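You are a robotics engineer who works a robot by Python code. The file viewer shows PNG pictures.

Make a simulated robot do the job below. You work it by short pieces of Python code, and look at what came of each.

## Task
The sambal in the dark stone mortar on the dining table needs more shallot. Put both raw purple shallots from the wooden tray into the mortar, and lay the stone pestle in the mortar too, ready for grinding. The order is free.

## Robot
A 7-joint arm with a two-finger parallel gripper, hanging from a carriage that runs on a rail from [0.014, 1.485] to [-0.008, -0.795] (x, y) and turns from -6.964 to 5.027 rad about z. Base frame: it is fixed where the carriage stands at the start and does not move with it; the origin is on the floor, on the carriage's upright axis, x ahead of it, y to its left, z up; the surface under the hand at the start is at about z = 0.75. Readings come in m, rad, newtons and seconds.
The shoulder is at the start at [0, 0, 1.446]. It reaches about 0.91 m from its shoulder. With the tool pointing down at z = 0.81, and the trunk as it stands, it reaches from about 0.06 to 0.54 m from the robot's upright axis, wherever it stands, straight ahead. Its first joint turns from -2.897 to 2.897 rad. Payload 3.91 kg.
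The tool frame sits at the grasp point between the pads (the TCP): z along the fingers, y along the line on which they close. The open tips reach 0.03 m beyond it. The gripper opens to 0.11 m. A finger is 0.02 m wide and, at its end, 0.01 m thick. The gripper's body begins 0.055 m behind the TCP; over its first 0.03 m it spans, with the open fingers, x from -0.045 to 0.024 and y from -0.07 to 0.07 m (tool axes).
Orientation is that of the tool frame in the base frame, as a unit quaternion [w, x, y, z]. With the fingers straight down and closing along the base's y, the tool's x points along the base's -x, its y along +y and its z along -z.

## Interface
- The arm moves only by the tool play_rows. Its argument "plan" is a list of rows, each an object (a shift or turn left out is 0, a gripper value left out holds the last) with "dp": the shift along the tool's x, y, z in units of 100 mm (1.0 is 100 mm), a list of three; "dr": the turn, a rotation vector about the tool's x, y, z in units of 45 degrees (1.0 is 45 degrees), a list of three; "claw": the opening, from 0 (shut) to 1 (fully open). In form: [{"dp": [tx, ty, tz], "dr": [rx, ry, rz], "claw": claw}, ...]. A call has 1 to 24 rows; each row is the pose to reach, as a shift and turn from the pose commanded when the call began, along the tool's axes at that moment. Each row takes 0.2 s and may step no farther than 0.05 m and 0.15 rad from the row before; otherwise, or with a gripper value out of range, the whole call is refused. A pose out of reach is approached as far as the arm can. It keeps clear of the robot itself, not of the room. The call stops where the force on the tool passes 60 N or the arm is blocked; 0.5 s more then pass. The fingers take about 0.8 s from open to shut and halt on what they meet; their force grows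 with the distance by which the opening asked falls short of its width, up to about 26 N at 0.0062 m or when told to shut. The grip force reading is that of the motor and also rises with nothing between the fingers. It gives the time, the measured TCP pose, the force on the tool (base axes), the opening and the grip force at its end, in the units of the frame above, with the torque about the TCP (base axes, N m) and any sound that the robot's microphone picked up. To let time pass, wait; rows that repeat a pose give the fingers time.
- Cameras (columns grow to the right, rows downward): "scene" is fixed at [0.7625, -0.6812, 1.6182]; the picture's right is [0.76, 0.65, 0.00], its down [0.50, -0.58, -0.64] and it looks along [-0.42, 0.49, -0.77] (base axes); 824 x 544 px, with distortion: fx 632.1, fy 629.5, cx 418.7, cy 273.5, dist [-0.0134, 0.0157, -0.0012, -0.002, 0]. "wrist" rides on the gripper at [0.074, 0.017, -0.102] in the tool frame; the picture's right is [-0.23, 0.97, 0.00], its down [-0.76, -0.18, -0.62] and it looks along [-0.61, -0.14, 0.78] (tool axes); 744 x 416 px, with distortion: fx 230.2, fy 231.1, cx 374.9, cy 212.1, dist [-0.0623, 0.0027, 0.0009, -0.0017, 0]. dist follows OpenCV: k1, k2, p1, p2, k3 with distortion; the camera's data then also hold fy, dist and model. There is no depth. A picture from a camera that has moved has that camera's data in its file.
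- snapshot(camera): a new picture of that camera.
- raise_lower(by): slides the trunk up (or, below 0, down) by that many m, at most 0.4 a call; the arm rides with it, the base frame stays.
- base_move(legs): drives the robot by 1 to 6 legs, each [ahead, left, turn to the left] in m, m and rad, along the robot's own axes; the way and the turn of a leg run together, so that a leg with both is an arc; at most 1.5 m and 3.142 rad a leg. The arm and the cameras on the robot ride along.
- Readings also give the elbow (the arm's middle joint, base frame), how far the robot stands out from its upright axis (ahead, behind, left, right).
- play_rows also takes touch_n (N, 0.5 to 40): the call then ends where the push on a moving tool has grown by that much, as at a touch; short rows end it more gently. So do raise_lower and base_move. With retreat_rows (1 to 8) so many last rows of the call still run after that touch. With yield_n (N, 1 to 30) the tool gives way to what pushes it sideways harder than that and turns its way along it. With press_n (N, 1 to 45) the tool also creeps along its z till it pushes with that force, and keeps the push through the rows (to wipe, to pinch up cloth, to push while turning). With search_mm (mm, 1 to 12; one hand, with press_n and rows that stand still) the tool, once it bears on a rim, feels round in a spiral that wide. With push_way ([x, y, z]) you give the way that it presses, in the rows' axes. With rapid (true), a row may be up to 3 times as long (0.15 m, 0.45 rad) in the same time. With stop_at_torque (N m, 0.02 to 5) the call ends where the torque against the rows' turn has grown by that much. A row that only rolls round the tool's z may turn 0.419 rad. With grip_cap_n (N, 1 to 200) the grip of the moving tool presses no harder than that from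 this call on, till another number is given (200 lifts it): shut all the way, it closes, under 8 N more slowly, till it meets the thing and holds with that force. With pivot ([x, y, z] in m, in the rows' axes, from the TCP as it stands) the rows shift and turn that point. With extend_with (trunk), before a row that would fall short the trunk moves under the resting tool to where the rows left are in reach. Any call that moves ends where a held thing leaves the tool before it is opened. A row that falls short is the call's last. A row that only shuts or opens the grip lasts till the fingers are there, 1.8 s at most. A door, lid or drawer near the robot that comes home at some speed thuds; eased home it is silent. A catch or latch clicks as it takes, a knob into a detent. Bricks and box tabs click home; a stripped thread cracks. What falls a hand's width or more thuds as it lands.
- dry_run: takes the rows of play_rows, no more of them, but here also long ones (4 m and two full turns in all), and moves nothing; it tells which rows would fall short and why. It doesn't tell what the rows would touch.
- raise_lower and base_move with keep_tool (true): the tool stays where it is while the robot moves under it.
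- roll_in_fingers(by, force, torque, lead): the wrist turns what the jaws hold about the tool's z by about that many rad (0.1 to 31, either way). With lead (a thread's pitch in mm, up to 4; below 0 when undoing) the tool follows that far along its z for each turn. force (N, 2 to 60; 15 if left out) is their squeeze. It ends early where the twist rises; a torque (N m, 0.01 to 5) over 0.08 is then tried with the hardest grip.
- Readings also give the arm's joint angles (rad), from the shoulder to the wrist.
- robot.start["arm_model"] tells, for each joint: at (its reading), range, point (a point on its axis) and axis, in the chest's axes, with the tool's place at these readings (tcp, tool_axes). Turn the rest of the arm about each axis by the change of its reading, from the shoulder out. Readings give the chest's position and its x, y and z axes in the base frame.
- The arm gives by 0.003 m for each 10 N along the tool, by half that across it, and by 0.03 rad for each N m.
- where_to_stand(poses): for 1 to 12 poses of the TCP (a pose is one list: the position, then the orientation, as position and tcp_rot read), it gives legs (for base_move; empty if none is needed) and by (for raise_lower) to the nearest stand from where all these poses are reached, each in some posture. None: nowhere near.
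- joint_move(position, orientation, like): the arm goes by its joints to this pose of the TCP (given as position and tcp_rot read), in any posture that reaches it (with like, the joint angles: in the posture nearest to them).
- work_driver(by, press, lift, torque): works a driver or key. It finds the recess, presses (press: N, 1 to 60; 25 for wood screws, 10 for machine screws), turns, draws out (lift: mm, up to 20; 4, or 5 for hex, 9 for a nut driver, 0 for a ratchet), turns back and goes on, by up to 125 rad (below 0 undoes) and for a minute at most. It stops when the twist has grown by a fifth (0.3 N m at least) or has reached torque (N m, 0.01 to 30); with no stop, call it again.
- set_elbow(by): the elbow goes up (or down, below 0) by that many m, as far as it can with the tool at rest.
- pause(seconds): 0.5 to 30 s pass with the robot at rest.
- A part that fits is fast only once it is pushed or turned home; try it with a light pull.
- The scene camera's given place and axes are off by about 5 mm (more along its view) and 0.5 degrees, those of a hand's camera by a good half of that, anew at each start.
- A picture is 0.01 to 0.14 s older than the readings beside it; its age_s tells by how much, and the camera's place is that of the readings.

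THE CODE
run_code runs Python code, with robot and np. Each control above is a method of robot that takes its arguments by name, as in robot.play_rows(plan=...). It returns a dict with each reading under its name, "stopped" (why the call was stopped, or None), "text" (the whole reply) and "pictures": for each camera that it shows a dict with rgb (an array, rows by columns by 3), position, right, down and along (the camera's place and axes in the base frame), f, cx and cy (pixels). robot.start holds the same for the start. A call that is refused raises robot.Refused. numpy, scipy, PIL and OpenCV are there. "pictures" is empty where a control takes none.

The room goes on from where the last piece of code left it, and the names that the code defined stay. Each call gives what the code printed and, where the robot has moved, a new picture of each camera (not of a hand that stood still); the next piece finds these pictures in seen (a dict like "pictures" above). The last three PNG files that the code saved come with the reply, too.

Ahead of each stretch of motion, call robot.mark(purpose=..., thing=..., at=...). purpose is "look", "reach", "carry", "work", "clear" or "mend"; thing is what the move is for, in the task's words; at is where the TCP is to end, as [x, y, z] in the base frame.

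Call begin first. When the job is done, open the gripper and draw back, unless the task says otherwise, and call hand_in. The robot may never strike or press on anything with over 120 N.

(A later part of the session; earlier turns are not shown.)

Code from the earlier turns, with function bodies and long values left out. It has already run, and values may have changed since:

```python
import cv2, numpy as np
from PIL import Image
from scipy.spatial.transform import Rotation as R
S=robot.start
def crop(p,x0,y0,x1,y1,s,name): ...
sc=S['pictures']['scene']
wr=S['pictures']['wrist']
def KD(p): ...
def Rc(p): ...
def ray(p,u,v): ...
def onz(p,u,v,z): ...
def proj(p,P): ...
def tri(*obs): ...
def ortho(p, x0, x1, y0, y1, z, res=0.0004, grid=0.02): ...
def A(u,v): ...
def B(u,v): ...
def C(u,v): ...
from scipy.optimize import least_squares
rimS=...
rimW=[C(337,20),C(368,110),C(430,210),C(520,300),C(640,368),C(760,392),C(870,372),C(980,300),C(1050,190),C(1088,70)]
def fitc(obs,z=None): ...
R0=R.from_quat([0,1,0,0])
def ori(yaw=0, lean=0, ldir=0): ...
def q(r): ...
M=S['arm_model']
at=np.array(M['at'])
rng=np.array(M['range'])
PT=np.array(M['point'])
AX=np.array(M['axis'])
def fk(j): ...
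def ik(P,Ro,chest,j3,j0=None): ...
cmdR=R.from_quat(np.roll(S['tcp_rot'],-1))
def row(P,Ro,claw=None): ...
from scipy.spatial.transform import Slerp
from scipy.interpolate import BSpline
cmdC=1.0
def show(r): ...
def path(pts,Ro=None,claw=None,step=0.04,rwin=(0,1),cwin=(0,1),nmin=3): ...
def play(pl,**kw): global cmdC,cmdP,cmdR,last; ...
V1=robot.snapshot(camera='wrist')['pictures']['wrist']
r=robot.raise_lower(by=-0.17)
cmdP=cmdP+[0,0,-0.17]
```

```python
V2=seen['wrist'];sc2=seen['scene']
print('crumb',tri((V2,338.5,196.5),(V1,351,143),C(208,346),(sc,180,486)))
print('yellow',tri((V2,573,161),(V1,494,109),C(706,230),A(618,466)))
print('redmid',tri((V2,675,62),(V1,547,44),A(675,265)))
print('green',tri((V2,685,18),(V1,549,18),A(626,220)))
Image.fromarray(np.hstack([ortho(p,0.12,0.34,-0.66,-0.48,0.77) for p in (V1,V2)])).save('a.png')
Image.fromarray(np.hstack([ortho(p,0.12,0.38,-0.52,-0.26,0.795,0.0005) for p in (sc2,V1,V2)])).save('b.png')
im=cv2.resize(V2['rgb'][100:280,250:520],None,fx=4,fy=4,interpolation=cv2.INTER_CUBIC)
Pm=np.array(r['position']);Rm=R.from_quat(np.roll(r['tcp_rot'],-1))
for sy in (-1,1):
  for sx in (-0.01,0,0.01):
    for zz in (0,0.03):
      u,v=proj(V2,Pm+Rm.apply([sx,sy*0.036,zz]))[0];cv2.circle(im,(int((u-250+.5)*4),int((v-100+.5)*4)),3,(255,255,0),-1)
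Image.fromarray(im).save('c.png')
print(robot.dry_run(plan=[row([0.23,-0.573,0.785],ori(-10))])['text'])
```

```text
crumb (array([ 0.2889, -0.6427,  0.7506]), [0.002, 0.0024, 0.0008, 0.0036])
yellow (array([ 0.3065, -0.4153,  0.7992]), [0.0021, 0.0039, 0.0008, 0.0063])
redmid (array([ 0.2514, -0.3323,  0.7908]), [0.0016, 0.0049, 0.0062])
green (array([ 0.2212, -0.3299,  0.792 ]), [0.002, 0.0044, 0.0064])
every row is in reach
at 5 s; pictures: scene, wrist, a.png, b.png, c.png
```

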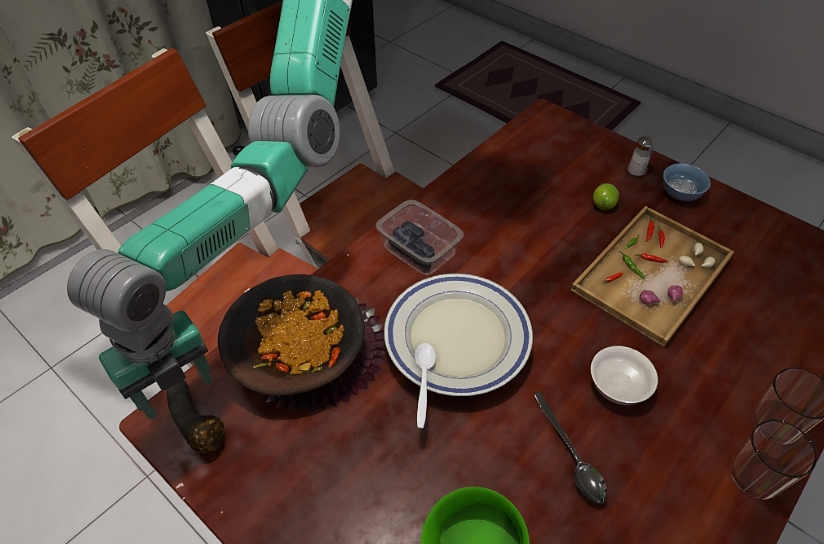

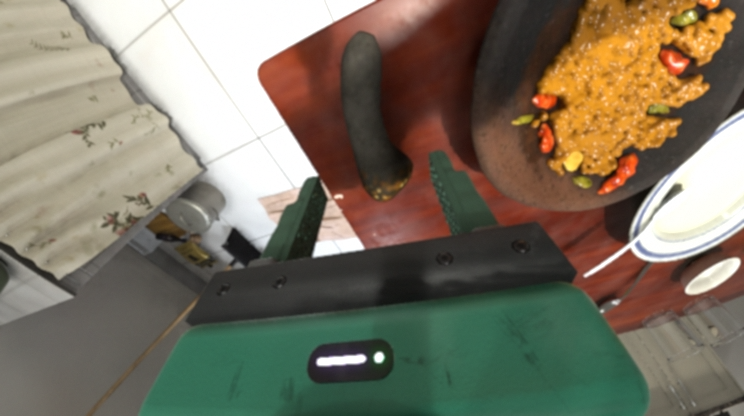

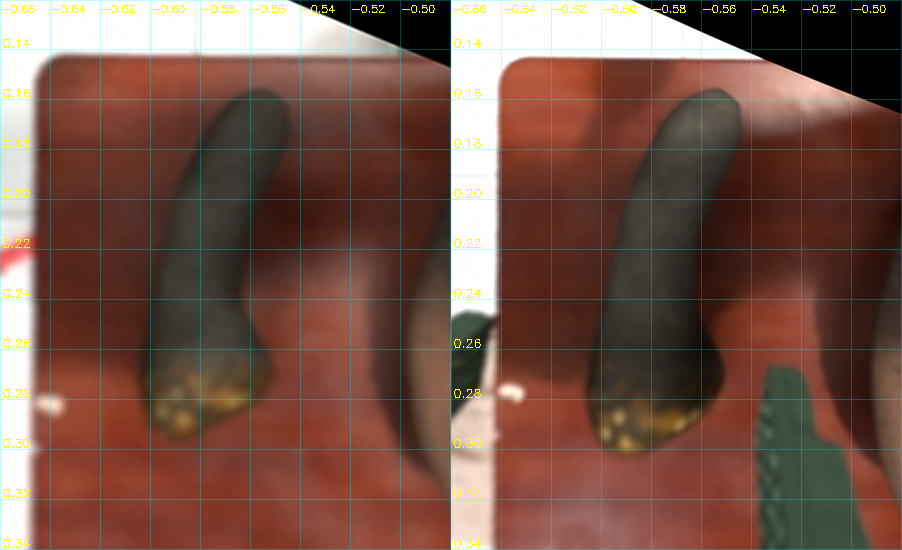

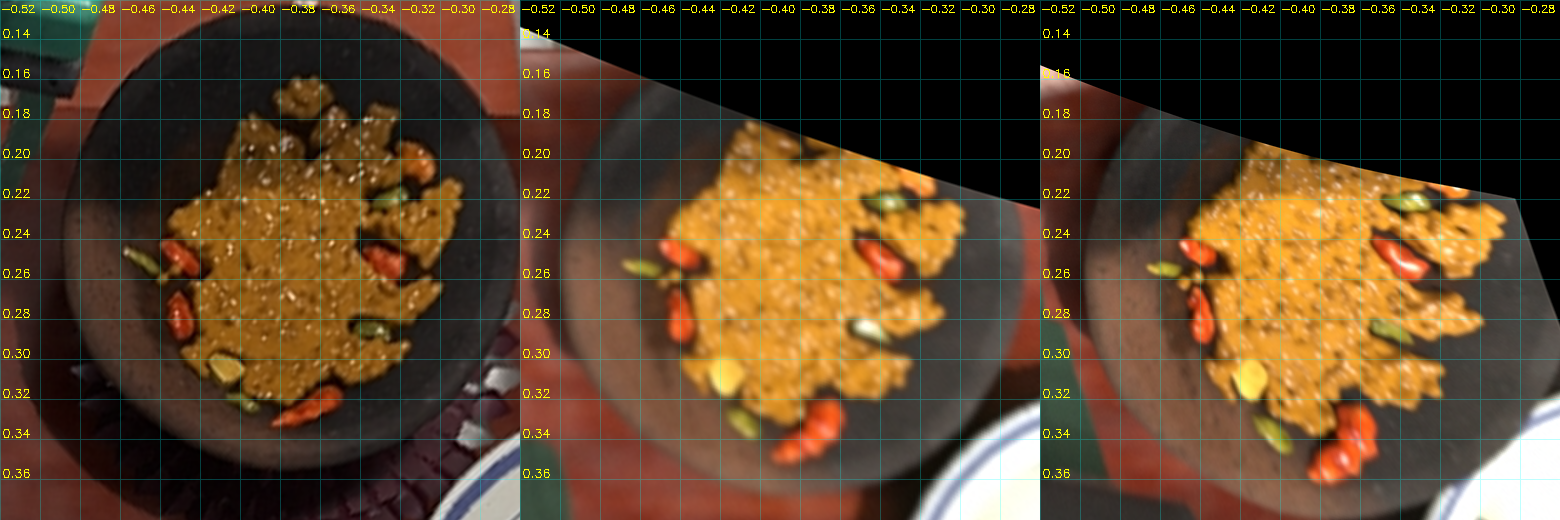

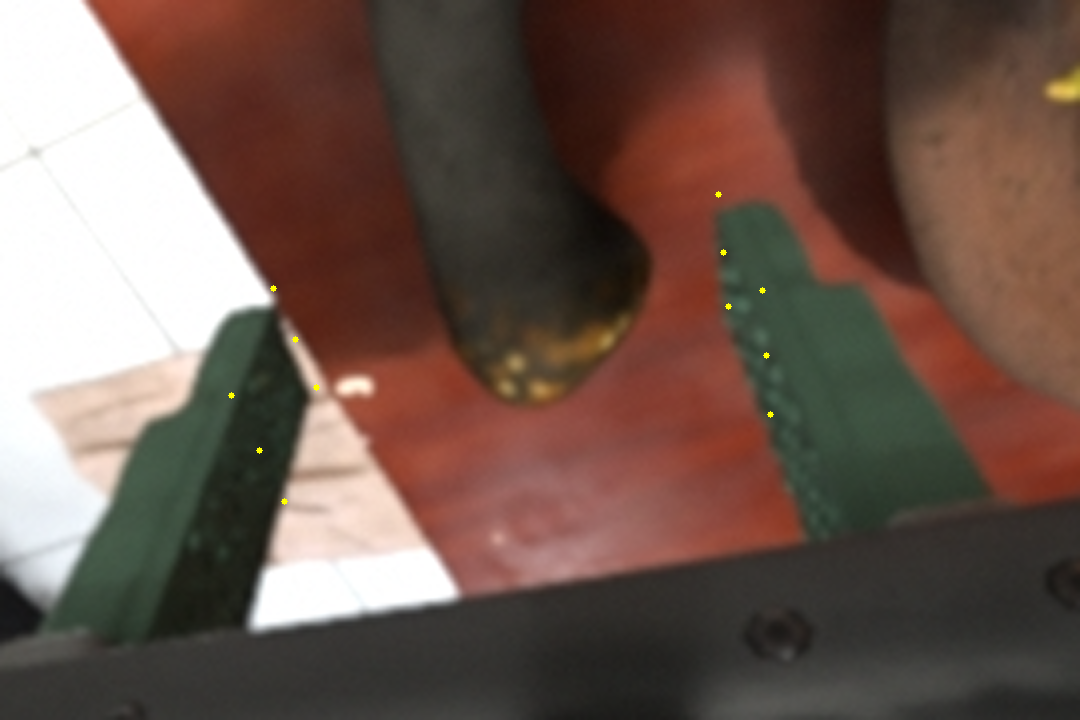

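```python
G=[0.233,-0.579,0.784]
robot.mark(purpose='reach',thing='stone pestle',at=G)
pl=path([[0.233,-0.579,0.84],G],ori(-4),0.55,step=0.025)
pl+=[(np.array(G),ori(-4),0.0)]
r=play(pl)
```

```text
stopped None
  clock 7.6
  position [0.2325, -0.5789, 0.7838]
  tcp_rot [0.0, 0.035, 0.999, -0.001]
  ft_force [0.8, -0.4, -0.2]
  wrist_torque [0.01, 0.01, 0.02]
  gripper_width 0.0382
  finger_force 26.4
  joint angles [1.058, 0.834, 0.384, 0.66, -0.284, -1.457, -1.222]
  elbow [0.1295, -0.2597, 1.062]
  chest position [-0.0004, 0.0001, 1.2774]
at 8 s; pictures: scene, wrist
```

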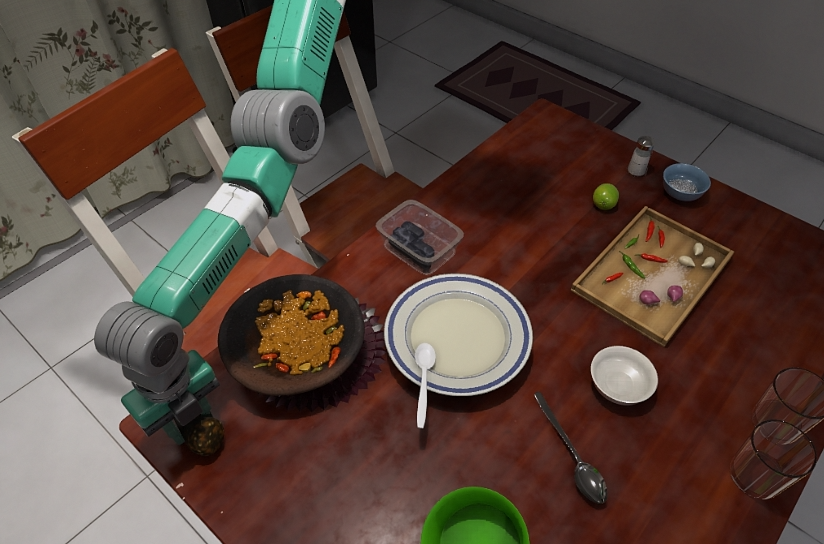

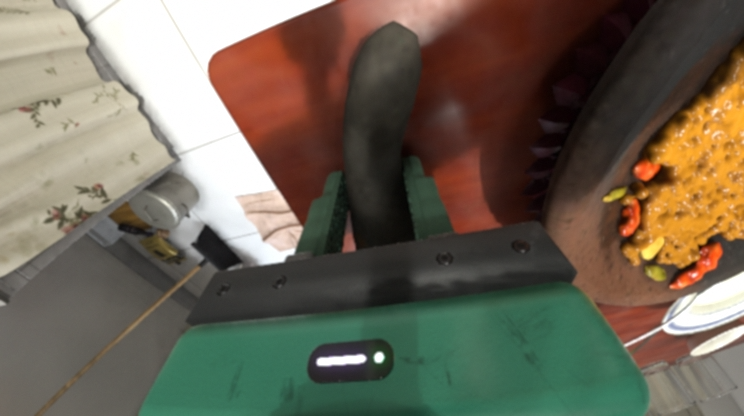

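```python
V3=seen['wrist']
robot.mark(purpose='carry',thing='stone pestle',at=[0.241,-0.402,0.82])
pl=path([[0.233,-0.579,0.885],[0.241,-0.41,0.89],[0.241,-0.402,0.845]],ori(-4,7,180),step=0.03,rwin=(0.2,1))
d=robot.dry_run(plan=[row(*x) for x in pl])['text'];print(d)
if 'every row' in d: r=play(pl)
```

```text
every row is in reach
  stopped None
  clock 10.5
  position [0.2411, -0.4025, 0.8467]
  tcp_rot [-0.061, 0.034, 0.998, -0.004]
  ft_force [0.6, 0.1, -4.3]
  wrist_torque [-0.02, 0.0, -0.03]
  gripper_width 0.0379
  finger_force 26.0
  joint angles [0.44, 0.403, 0.714, 1.639, -0.403, -1.972, -1.192]
  elbow [0.1403, -0.094, 0.9609]
  chest position [0.0001, 0.0006, 1.2764]
at 10 s; pictures: scene, wrist
```

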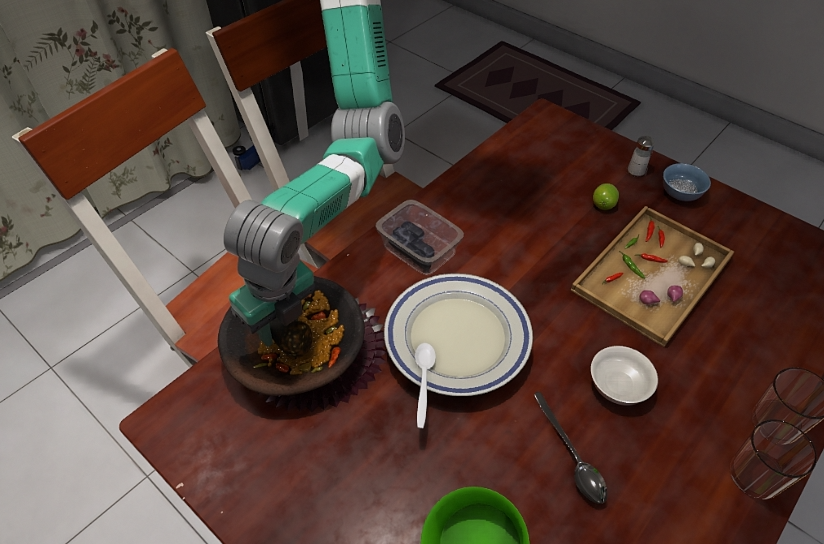

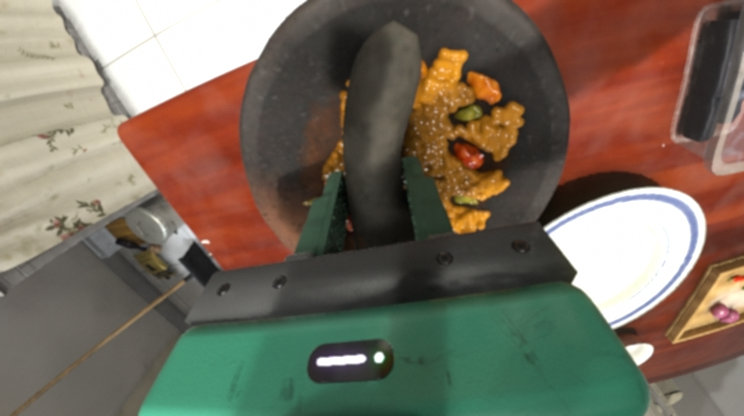

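```python
V4=seen['wrist']
print('redmid',tri((V2,675,62),(V1,547,44),(V4,467,155)))
print('green',tri((V2,685,18),(V1,549,18),(V4,468,113)))
r=play(path([[0.241,-0.402,0.795]],step=0.005),touch_n=3.0);print(r['text'])
```

```text
redmid (array([ 0.2493, -0.3394,  0.7946]), [0.0011, 0.0009, 0.0015])
green (array([ 0.2207, -0.3355,  0.7939]), [0.0005, 0.0009, 0.0011])
  stopped stopped in row 7: the force on the tool changed by as much as was asked; the commanded pose now lies on the row's line, as far along as the tool got
  clock 12.4
  position [0.2401, -0.4019, 0.8269]
  tcp_rot [-0.059, 0.034, 0.998, -0.004]
  ft_force [0.5, 0.4, -2.5]
  wrist_torque [0.04, -0.07, -0.01]
  gripper_width 0.0379
  finger_force 25.8
  joint angles [0.436, 0.384, 0.717, 1.606, -0.382, -1.929, -1.173]
  elbow [0.1341, -0.0886, 0.9543]
  chest position [0.0002, 0.0005, 1.2763]
clock: 12.4
position: [0.2401, -0.4019, 0.8269]
tcp_rot: [-0.059, 0.034, 0.998, -0.004]
ft_force: [0.5, 0.4, -2.5]
wrist_torque: [0.04, -0.07, -0.01]
gripper_width: 0.0379
finger_force: 25.8
joint angles: [0.436, 0.384, 0.717, 1.606, -0.382, -1.929, -1.173]
elbow: [0.1341, -0.0886, 0.9543]
joints allow a turn about the tool's z of: [4.712, -1.92]
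trunk travel left (down, up): [-0.198, 0.382]
robot x, y, heading: [0.0004, 0.0008, 0.003]
stands out: [0.318, 0.094, 0.094, 0.459]
chest position: [0.0002, 0.0005, 1.2763]
chest axes: [[1.0, 0.0, 0.0], [0.0, 1.0, 0.0], [0.0, 0.0, 1.0]]
stopped in row 7: the force on the tool changed by as much as was asked; the commanded pose now lies on the row's line, as far along as the tool got
at 13 s; pictures: scene, wrist
```

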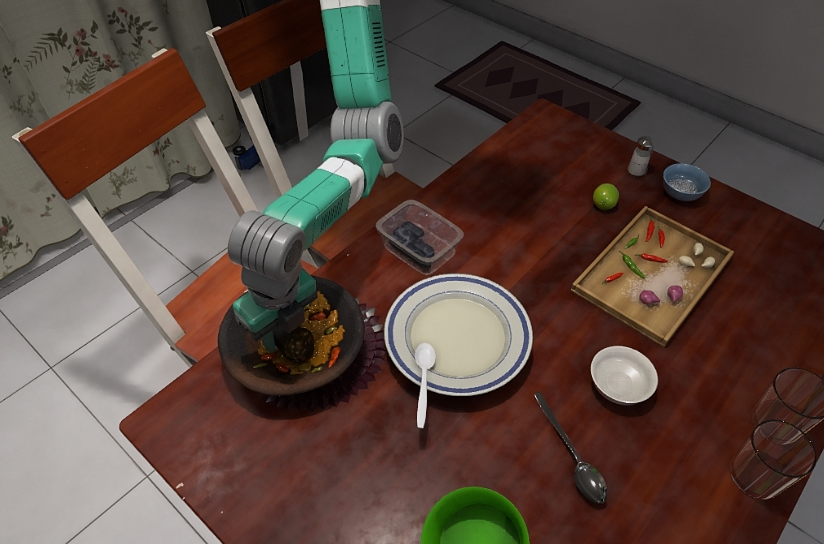

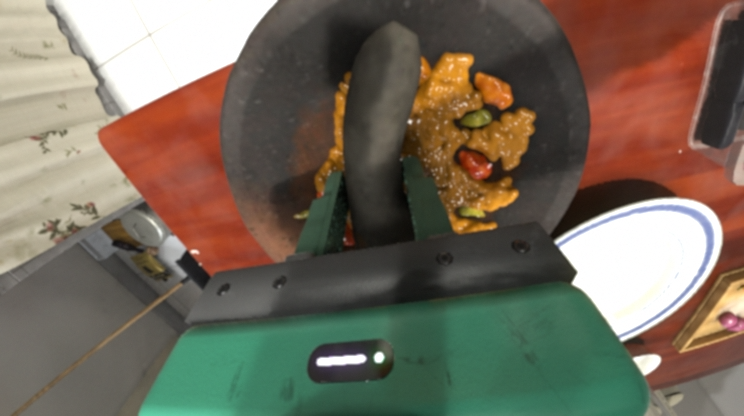

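```python
robot.mark(purpose='clear',thing='stone pestle',at=[0.245,-0.40,0.90])
r=play([(cmdP,cmdR,c) for c in (0.36,0.44,0.52)])
```

```text
stopped None
  clock 14.3
  position [0.2406, -0.402, 0.827]
  tcp_rot [-0.058, 0.034, 0.998, -0.004]
  ft_force [0.5, 2.7, 1.8]
  wrist_torque [-0.04, 0.03, -0.01]
  gripper_width 0.0572
  finger_force 0.0
  joint angles [0.436, 0.384, 0.717, 1.606, -0.382, -1.927, -1.173]
  elbow [0.1357, -0.089, 0.9553]
  chest position [0.0003, 0.0007, 1.2764]
at 15 s; pictures: scene, wrist
```

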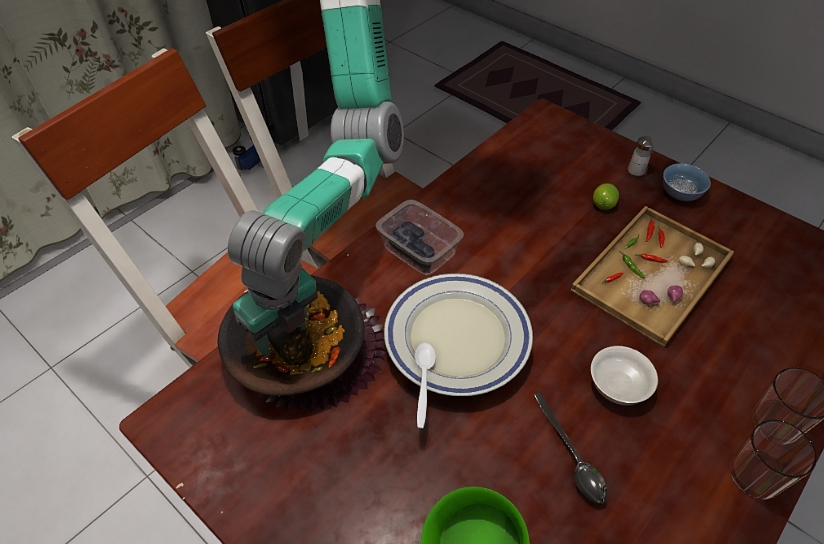

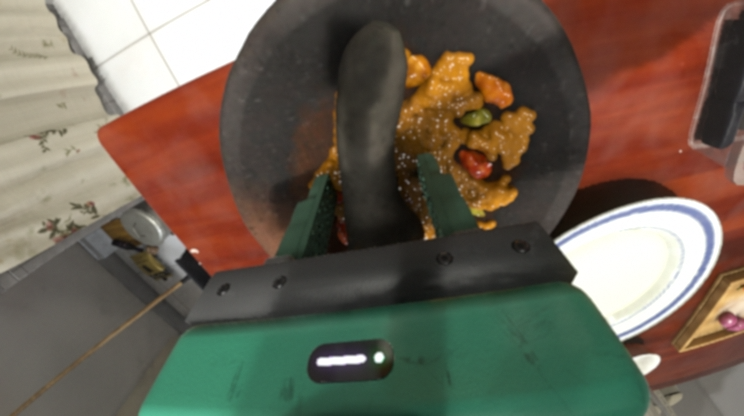

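```python
robot.mark(purpose='reach',thing='first purple shallot',at=[0.633,0.073,0.79])
pl=path([[0.243,-0.402,0.925],[0.45,-0.19,0.94],[0.631,0.073,0.93]],ori(15),0.48,step=0.045,rwin=(0.12,1),cwin=(0.3,0.4))
d=robot.dry_run(plan=[row(*x) for x in pl])['text'];print(len(pl),d)
if 'every row' in d:
    r=play(pl);V5=robot.snapshot(camera='wrist')['pictures']['wrist']
    if not r['stopped']:
        r=robot.raise_lower(by=-0.07);show(r);cmdP=cmdP+[0,0,-0.07]
    Image.fromarray(V5['rgb']).save('a.png')
```

```text
18 every row is in reach
  stopped None
  clock 19.7
  position [0.6315, 0.0706, 0.9291]
  tcp_rot [-0.001, -0.129, 0.992, 0.0]
  ft_force [-0.2, 0.4, 0.1]
  wrist_torque [-0.01, 0.0, 0.0]
  gripper_width 0.0546
  finger_force 0.0
  joint angles [-0.6, 1.204, 1.344, 0.993, -1.143, -1.553, -0.613]
  elbow [0.2953, 0.1569, 1.155]
  chest position [0.0003, 0.0004, 1.2762]
  stopped None
  clock 21.9
  position [0.6317, 0.0726, 0.8588]
  tcp_rot [-0.001, -0.129, 0.992, 0.001]
  ft_force [0.6, 0.2, -0.2]
  wrist_torque [0.03, 0.06, -0.01]
  gripper_width 0.0546
  finger_force 0.1
  joint angles [-0.602, 1.208, 1.351, 0.997, -1.148, -1.55, -0.614]
  elbow [0.2948, 0.16, 1.0855]
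  chest position [0.0004, 0.0001, 1.2045]
at 22 s; pictures: scene, wrist, a.png
```

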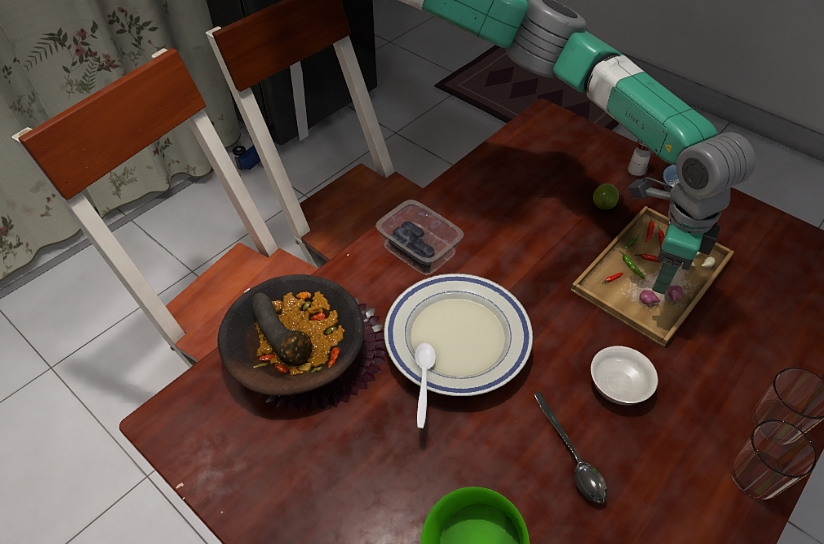

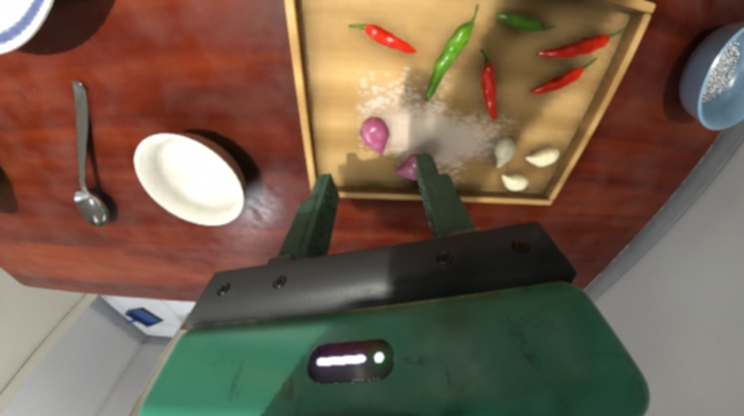

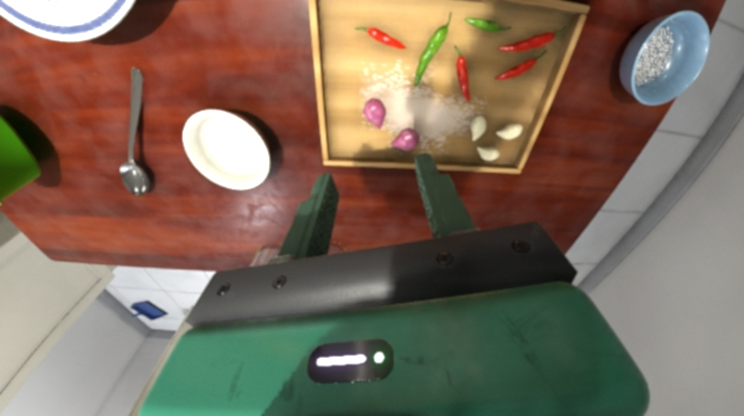

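```python
V6=seen['wrist'];sc3=seen['scene']
def W(u,v):return (wr,540+(u+.5)/6-.5,100+(v+.5)/6-.5)
print('s1',tri((V6,374.5,131),(V5,374,110),W(331,484)),tri((V6,374.5,131),(V5,374,110),W(331,484),B(434,535)))
print('t1',tri((V6,381,155),(V5,379,128),B(499,553)))
print('s2',tri((V5,408,139),W(412,539),B(577,510)))
print('t2',tri((V6,395,172),(V5,391,144),W(358,555),B(570,556)))
print('greentip',tri((V6,427,100),(V5,416,85),W(460,380),B(423,441)))
print('redtip',tri((V6,415,51),(V5,405,47),W(455,297),B(316,417)))
print('redtip2',tri((V6,494,119),(V5,469,101),W(617,386),B(538,356)))
print('corner',tri((V6,551,203),(V5,520,173),W(762,552),B(868,310)))
Image.fromarray(np.hstack([ortho(p,0.58,0.72,0.02,0.16,0.768,0.00025,0.01) for p in (V5,V6)])).save('a.png')
Image.fromarray(ortho(sc3,0.12,0.38,-0.52,-0.26,0.803)).save('b.png')
```

```text
s1 (array([0.6258, 0.0698, 0.7613]), [0.0008, 0.0012, 0.002]) (array([0.6271, 0.0714, 0.7632]), [0.0027, 0.003, 0.0029, 0.007])
t1 (array([0.6471, 0.0782, 0.7663]), [0.0023, 0.0042, 0.0064])
s2 (array([0.6609, 0.1145, 0.7616]), [0.0045, 0.003, 0.0064])
t2 (array([0.6663, 0.094 , 0.7611]), [0.0029, 0.003, 0.0025, 0.0078])
greentip (array([0.602 , 0.1164, 0.7527]), [0.0029, 0.0032, 0.0026, 0.0076])
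redtip (array([0.5672, 0.1006, 0.7548]), [0.0026, 0.0034, 0.0032, 0.0076])
redtip2 (array([0.6155, 0.1803, 0.7522]), [0.0035, 0.0033, 0.0019, 0.0075])
corner (array([0.7019, 0.2769, 0.7568]), [0.0022, 0.0031, 0.002, 0.0048])
at 22 s; pictures: a.png, b.png
```

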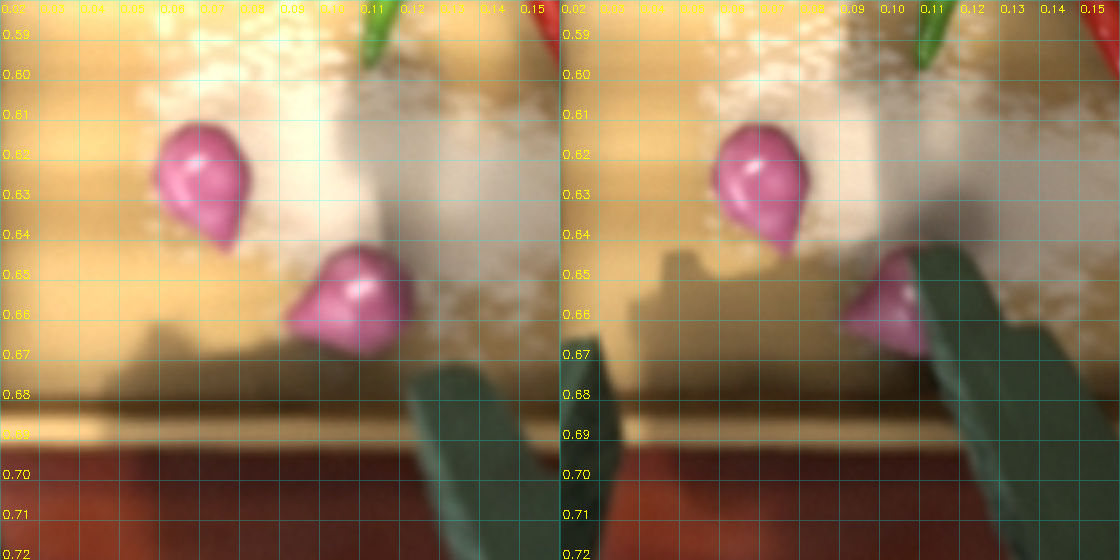

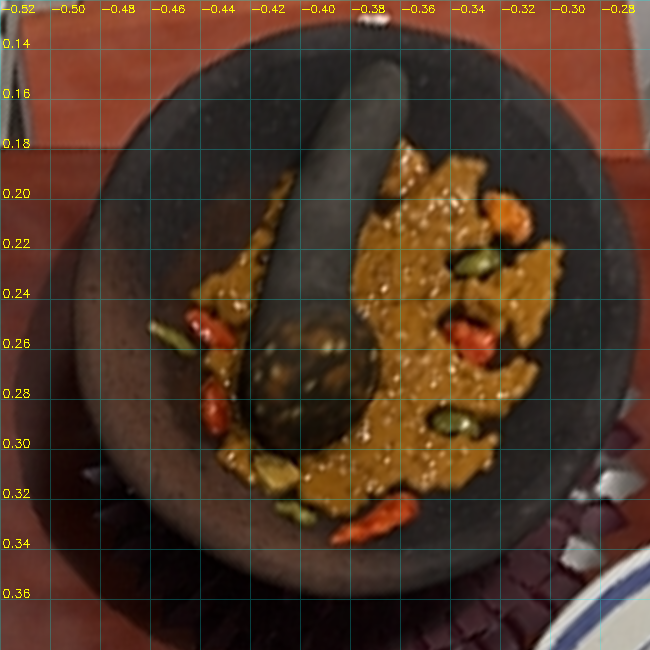

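```python
G=[0.626,0.0705,0.7875]
robot.mark(purpose='reach',thing='first purple shallot',at=G)
pl=path([[0.626,0.0705,0.83],G],ori(20),0.40,step=0.02)
pl+=[(np.array(G),ori(20),0.0)]
r=play(pl,grip_cap_n=10)
crop(robot.snapshot(camera='wrist')['pictures']['wrist'],270,100,500,270,4,'a.png')
```

```text
stopped None
  clock 25.8
  position [0.6254, 0.0698, 0.7866]
  tcp_rot [-0.003, -0.174, 0.985, 0.0]
  ft_force [-0.2, -0.2, 1.3]
  wrist_torque [0.01, -0.02, 0.01]
  gripper_width 0.0241
  finger_force 9.7
  joint angles [-0.553, 1.112, 1.349, 0.871, -1.084, -1.44, -0.648]
  elbow [0.2968, 0.1401, 1.0548]
  chest position [0.0003, 0.0001, 1.2045]
at 27 s; pictures: scene, wrist, a.png
```

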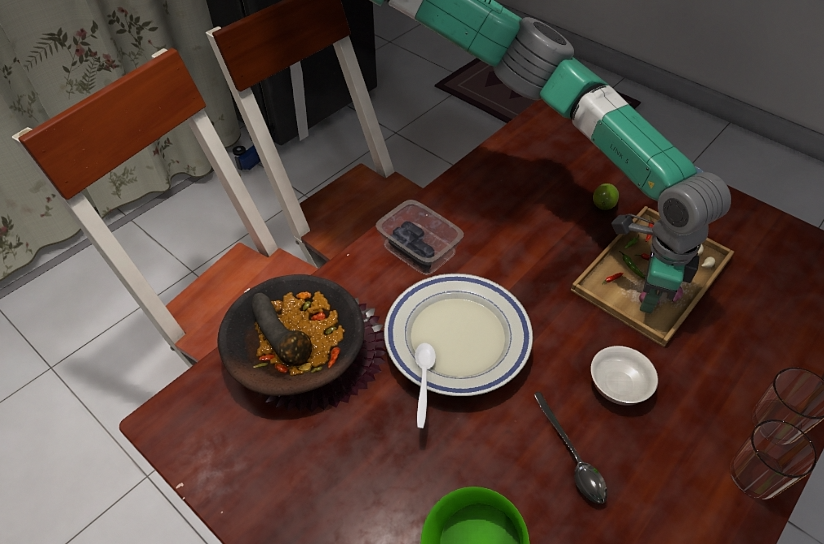

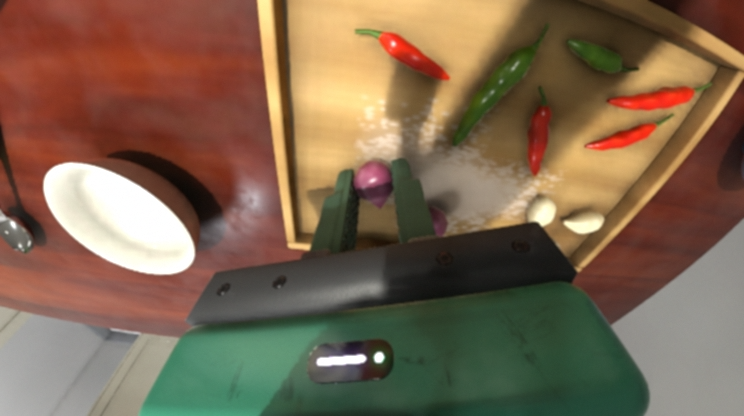

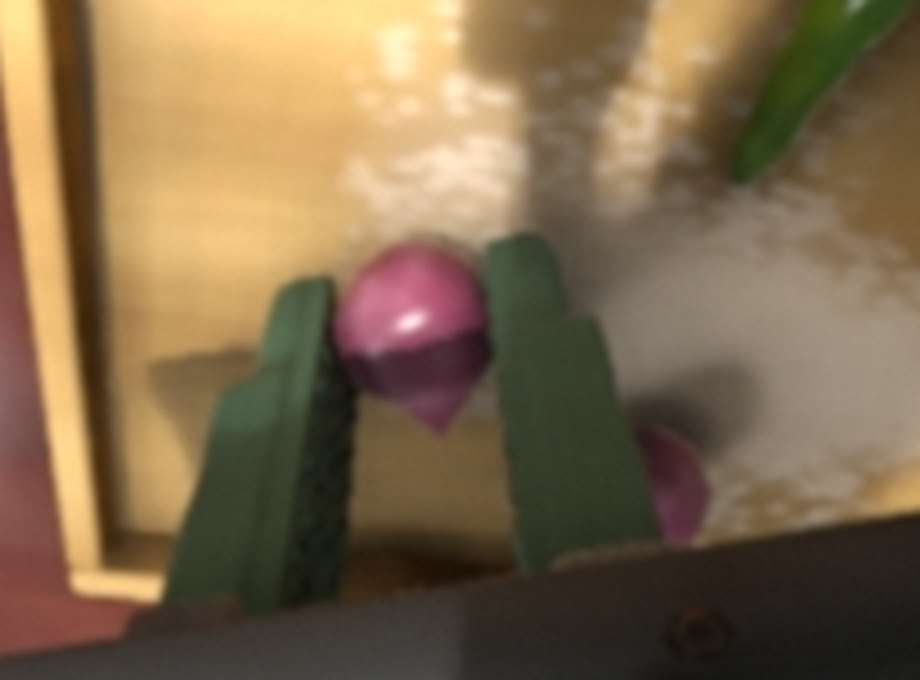

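```python
V7=seen['wrist']
print(ik(np.array([0.228,-0.35,0.825]),ori(-55),np.array([0,0,1.2045]),1.35,r['joint angles']))
robot.mark(purpose='carry',thing='first purple shallot',at=[0.228,-0.35,0.825])
pl=path([[0.622,0.066,0.90],[0.45,-0.17,0.92],[0.232,-0.346,0.92],[0.228,-0.35,0.84]],ori(-55),step=0.045,rwin=(0.06,0.92))
d=robot.dry_run(plan=[row(*x) for x in pl])['text'];print(len(pl),d)
if 'every row' in d: r=play(pl)
```

```text
(array([-0.06,  0.58,  1.36,  1.96, -0.63, -2.01, -0.6 ]), array([ 0.204, -0.025,  0.912]), np.float64(0.0))
18 every row is in reach
  stopped None
  clock 31.7
  position [0.2277, -0.3506, 0.8394]
  tcp_rot [0.0, 0.461, 0.888, -0.001]
  ft_force [-0.1, 0.0, -0.5]
  wrist_torque [-0.04, 0.0, -0.02]
  gripper_width 0.0239
  finger_force 9.4
  joint angles [-0.063, 1.136, 1.731, 1.977, -1.112, -1.6, -0.984]
  elbow [0.3204, -0.019, 1.0514]
  chest position [0.0003, 0.0001, 1.2046]
at 32 s; pictures: scene, wrist
```

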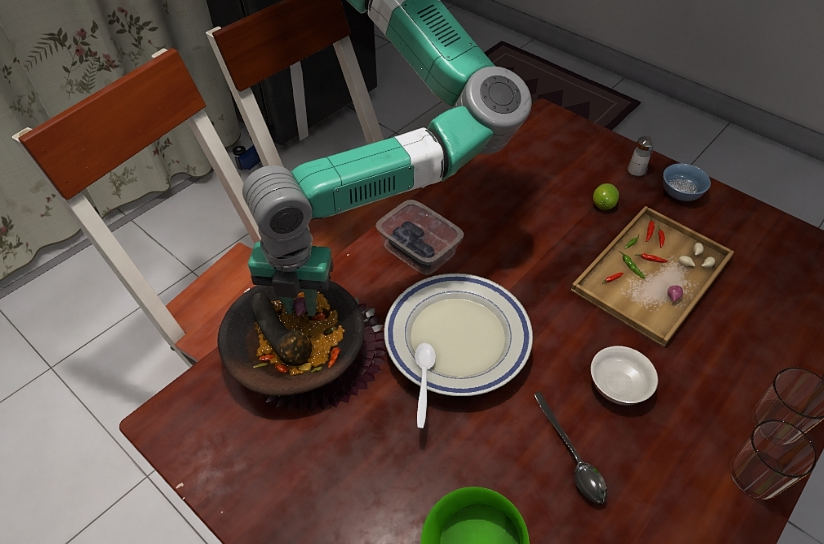

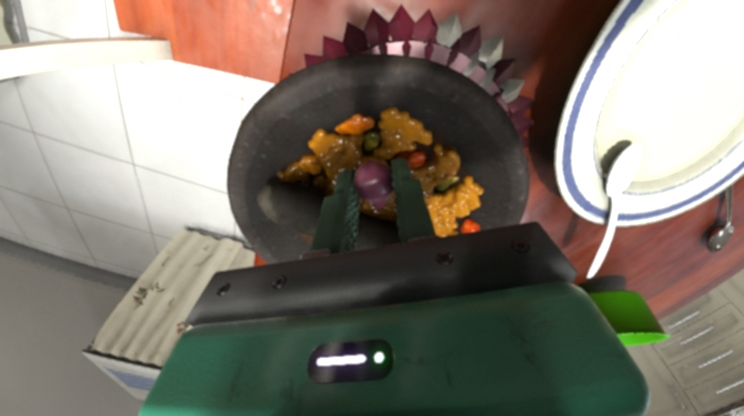

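```python
r=play(path([[0.228,-0.351,0.823]],step=0.005),touch_n=2.0)
robot.mark(purpose='clear',thing='first purple shallot',at=[0.23,-0.35,0.88])
r=play([(cmdP+[0,0,0.0005],cmdR,0.25),(cmdP+[0,0,0.002],cmdR,0.35)])
crop(robot.snapshot(camera='scene')['pictures']['scene'],200,250,400,410,5,'a.png')
```

```text
stopped stopped in row 6: the force on the tool changed by as much as was asked; the commanded pose now lies on the row's line, as far along as the tool got
  clock 37.0
  position [0.229, -0.3503, 0.8269]
  tcp_rot [0.0, 0.461, 0.888, -0.001]
  ft_force [-0.3, -0.3, 1.5]
  wrist_torque [-0.03, -0.06, 0.02]
  gripper_width 0.0239
  finger_force 9.6
  joint angles [-0.065, 1.121, 1.749, 1.955, -1.091, -1.585, -0.97]
  elbow [0.3209, -0.0199, 1.0446]
  chest position [0.0003, 0.0, 1.2046]
  stopped None
  clock 38.2
  position [0.229, -0.3522, 0.8292]
  tcp_rot [-0.001, 0.461, 0.887, -0.003]
  ft_force [-1.6, -1.8, 3.1]
  wrist_torque [0.04, -0.03, -0.03]
  gripper_width 0.0386
  finger_force 0.1
  joint angles [-0.061, 1.122, 1.742, 1.953, -1.094, -1.587, -0.97]
  elbow [0.3221, -0.0184, 1.0467]
  chest position [0.0001, -0.0003, 1.2046]
at 39 s; pictures: scene, wrist, a.png
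```

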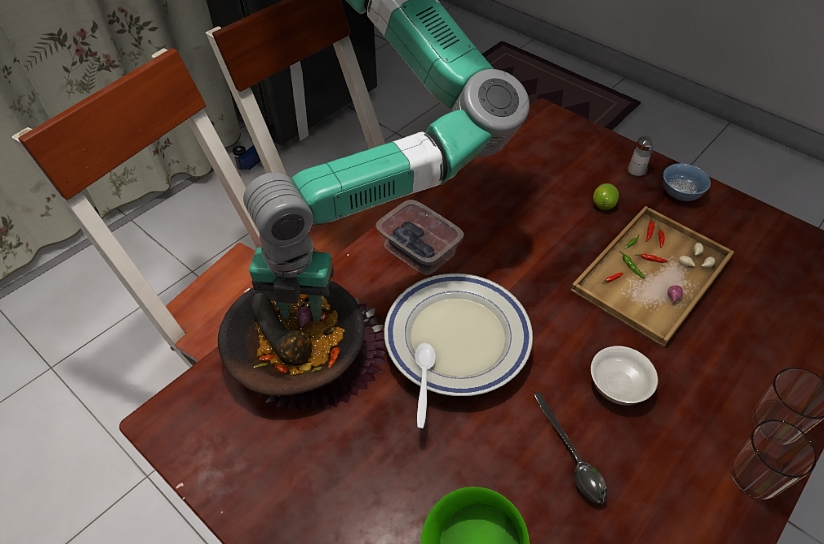

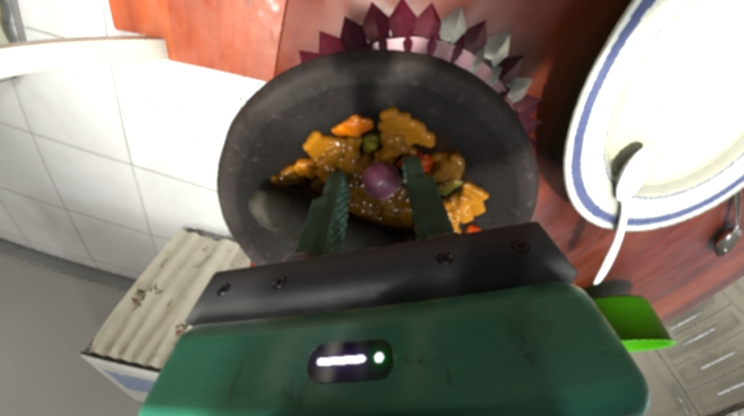

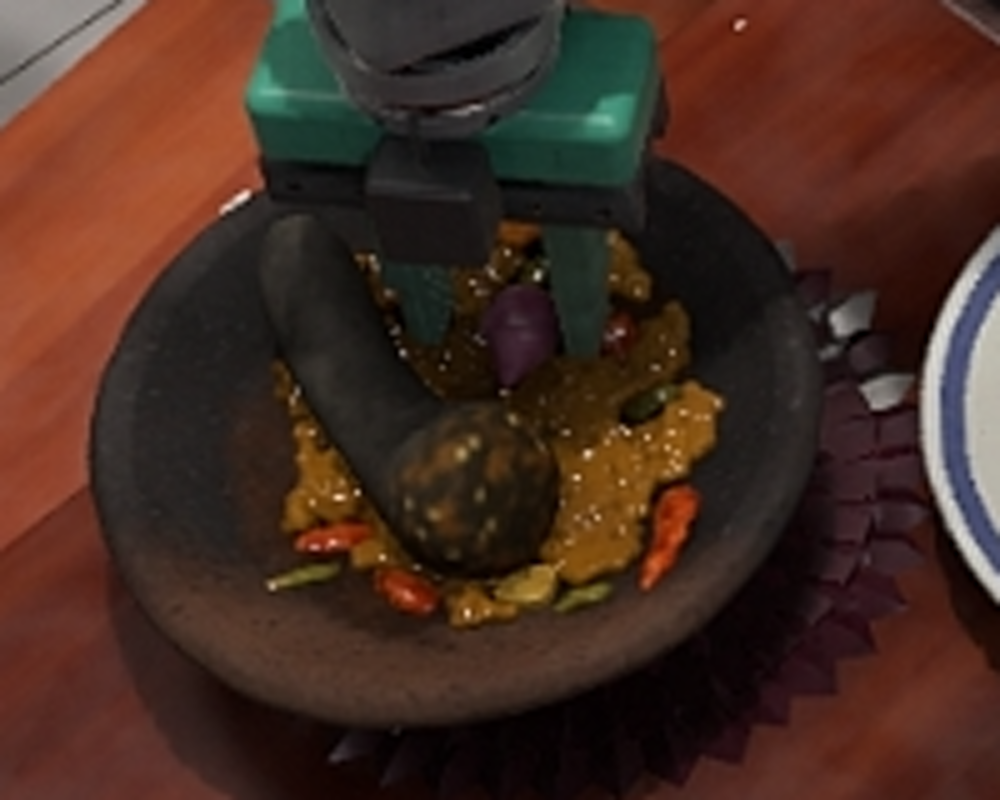

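```python
R2=ori(-55,8,-55);tz=R2.apply([0,0,1]);c2=np.array([0.654,0.109,0.768]);G=c2-0.0205*tz
print(G,robot.dry_run(plan=[row(G,R2)])['text'])
robot.mark(purpose='reach',thing='second purple shallot',at=G.tolist())
pl=path([[0.23,-0.35,0.92],[0.45,-0.16,0.92],G-0.125*tz+[-0.015,-0.015,0],G-0.04*tz],R2,0.32,step=0.045,rwin=(0.15,0.9),cwin=(0.3,0.31))
d=robot.dry_run(plan=[row(*x) for x in pl])['text'];print(len(pl),d)
if 'every row' in d:
    r=play(pl)
    V8=robot.snapshot(camera='wrist')['pictures']['wrist']
    Image.fromarray(np.hstack([ortho(p,0.58,0.72,0.04,0.18,0.768,0.00025,0.01) for p in (V5,V8)])).save('a.png')
```

```text
[0.65236356 0.11133708 0.7883005 ] every row is in reach
19 every row is in reach
  stopped None
  clock 47.5
  position [0.6482, 0.1145, 0.8276]
  tcp_rot [0.062, 0.459, 0.886, -0.033]
  ft_force [-0.9, 0.3, 0.2]
  wrist_torque [-0.03, -0.01, -0.03]
  gripper_width 0.0349
  finger_force 0.2
  joint angles [-0.641, 1.248, 1.491, 0.836, -1.377, -1.311, 0.773]
  elbow [0.2931, 0.1699, 1.095]
  chest position [0.0002, 0.0001, 1.2045]
at 48 s; pictures: scene, wrist, a.png
```

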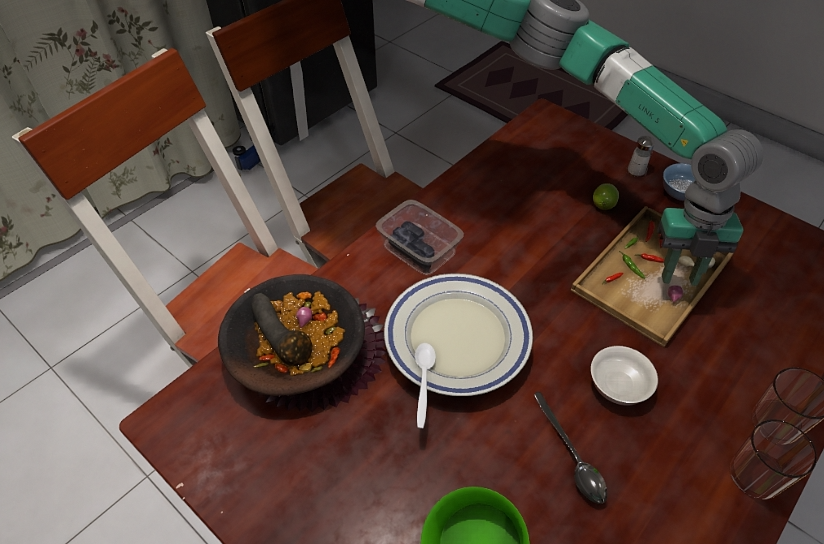

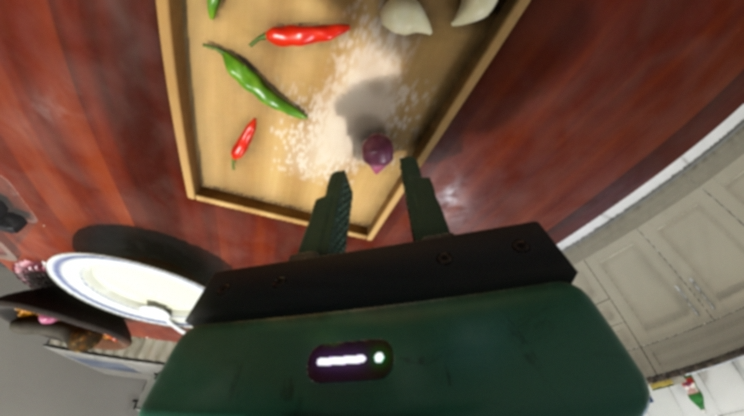

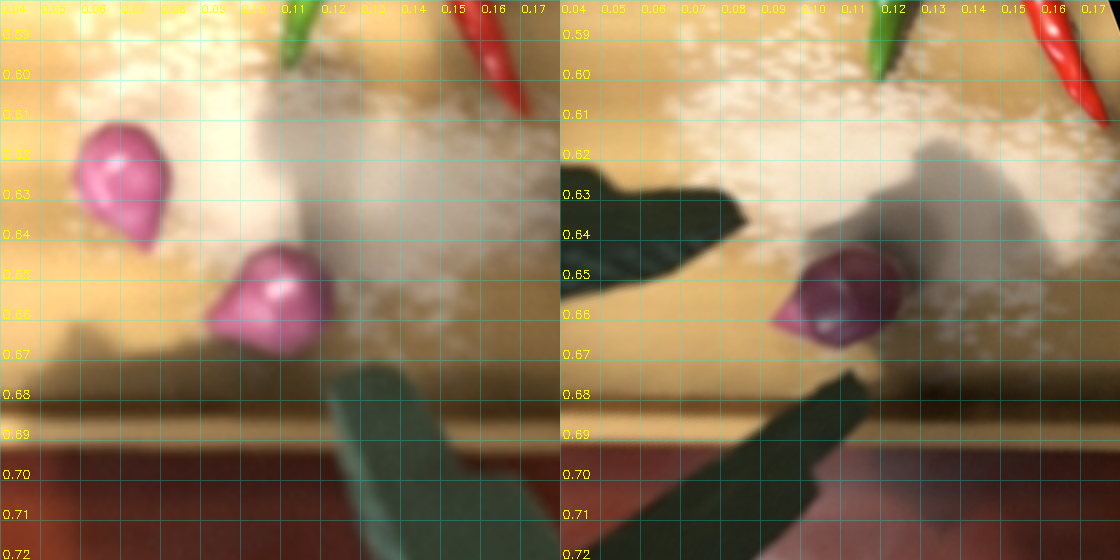

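```python
sc4=seen['scene']
G=G+[-0.0003,0.0012,0.0]
robot.mark(purpose='reach',thing='second purple shallot',at=G.tolist())
pl=path([G],step=0.015)+[(G,R2,0.0)]
r=play(pl,grip_cap_n=10)
crop(robot.snapshot(camera='wrist')['pictures']['wrist'],270,100,500,270,4,'a.png')
Image.fromarray(ortho(sc4,0.12,0.38,-0.52,-0.26,0.803)).save('b.png')
```

```text
stopped None
  clock 51.0
  position [0.6535, 0.1103, 0.7872]
  tcp_rot [0.063, 0.459, 0.886, -0.032]
  ft_force [0.4, 0.4, 0.8]
  wrist_torque [0.02, 0.0, -0.01]
  gripper_width 0.0234
  finger_force 9.1
  joint angles [-0.564, 1.199, 1.473, 0.689, -1.365, -1.251, 0.845]
  elbow [0.3006, 0.145, 1.0803]
  chest position [0.0003, 0.0001, 1.2045]
at 52 s; pictures: scene, wrist, a.png, b.png
```

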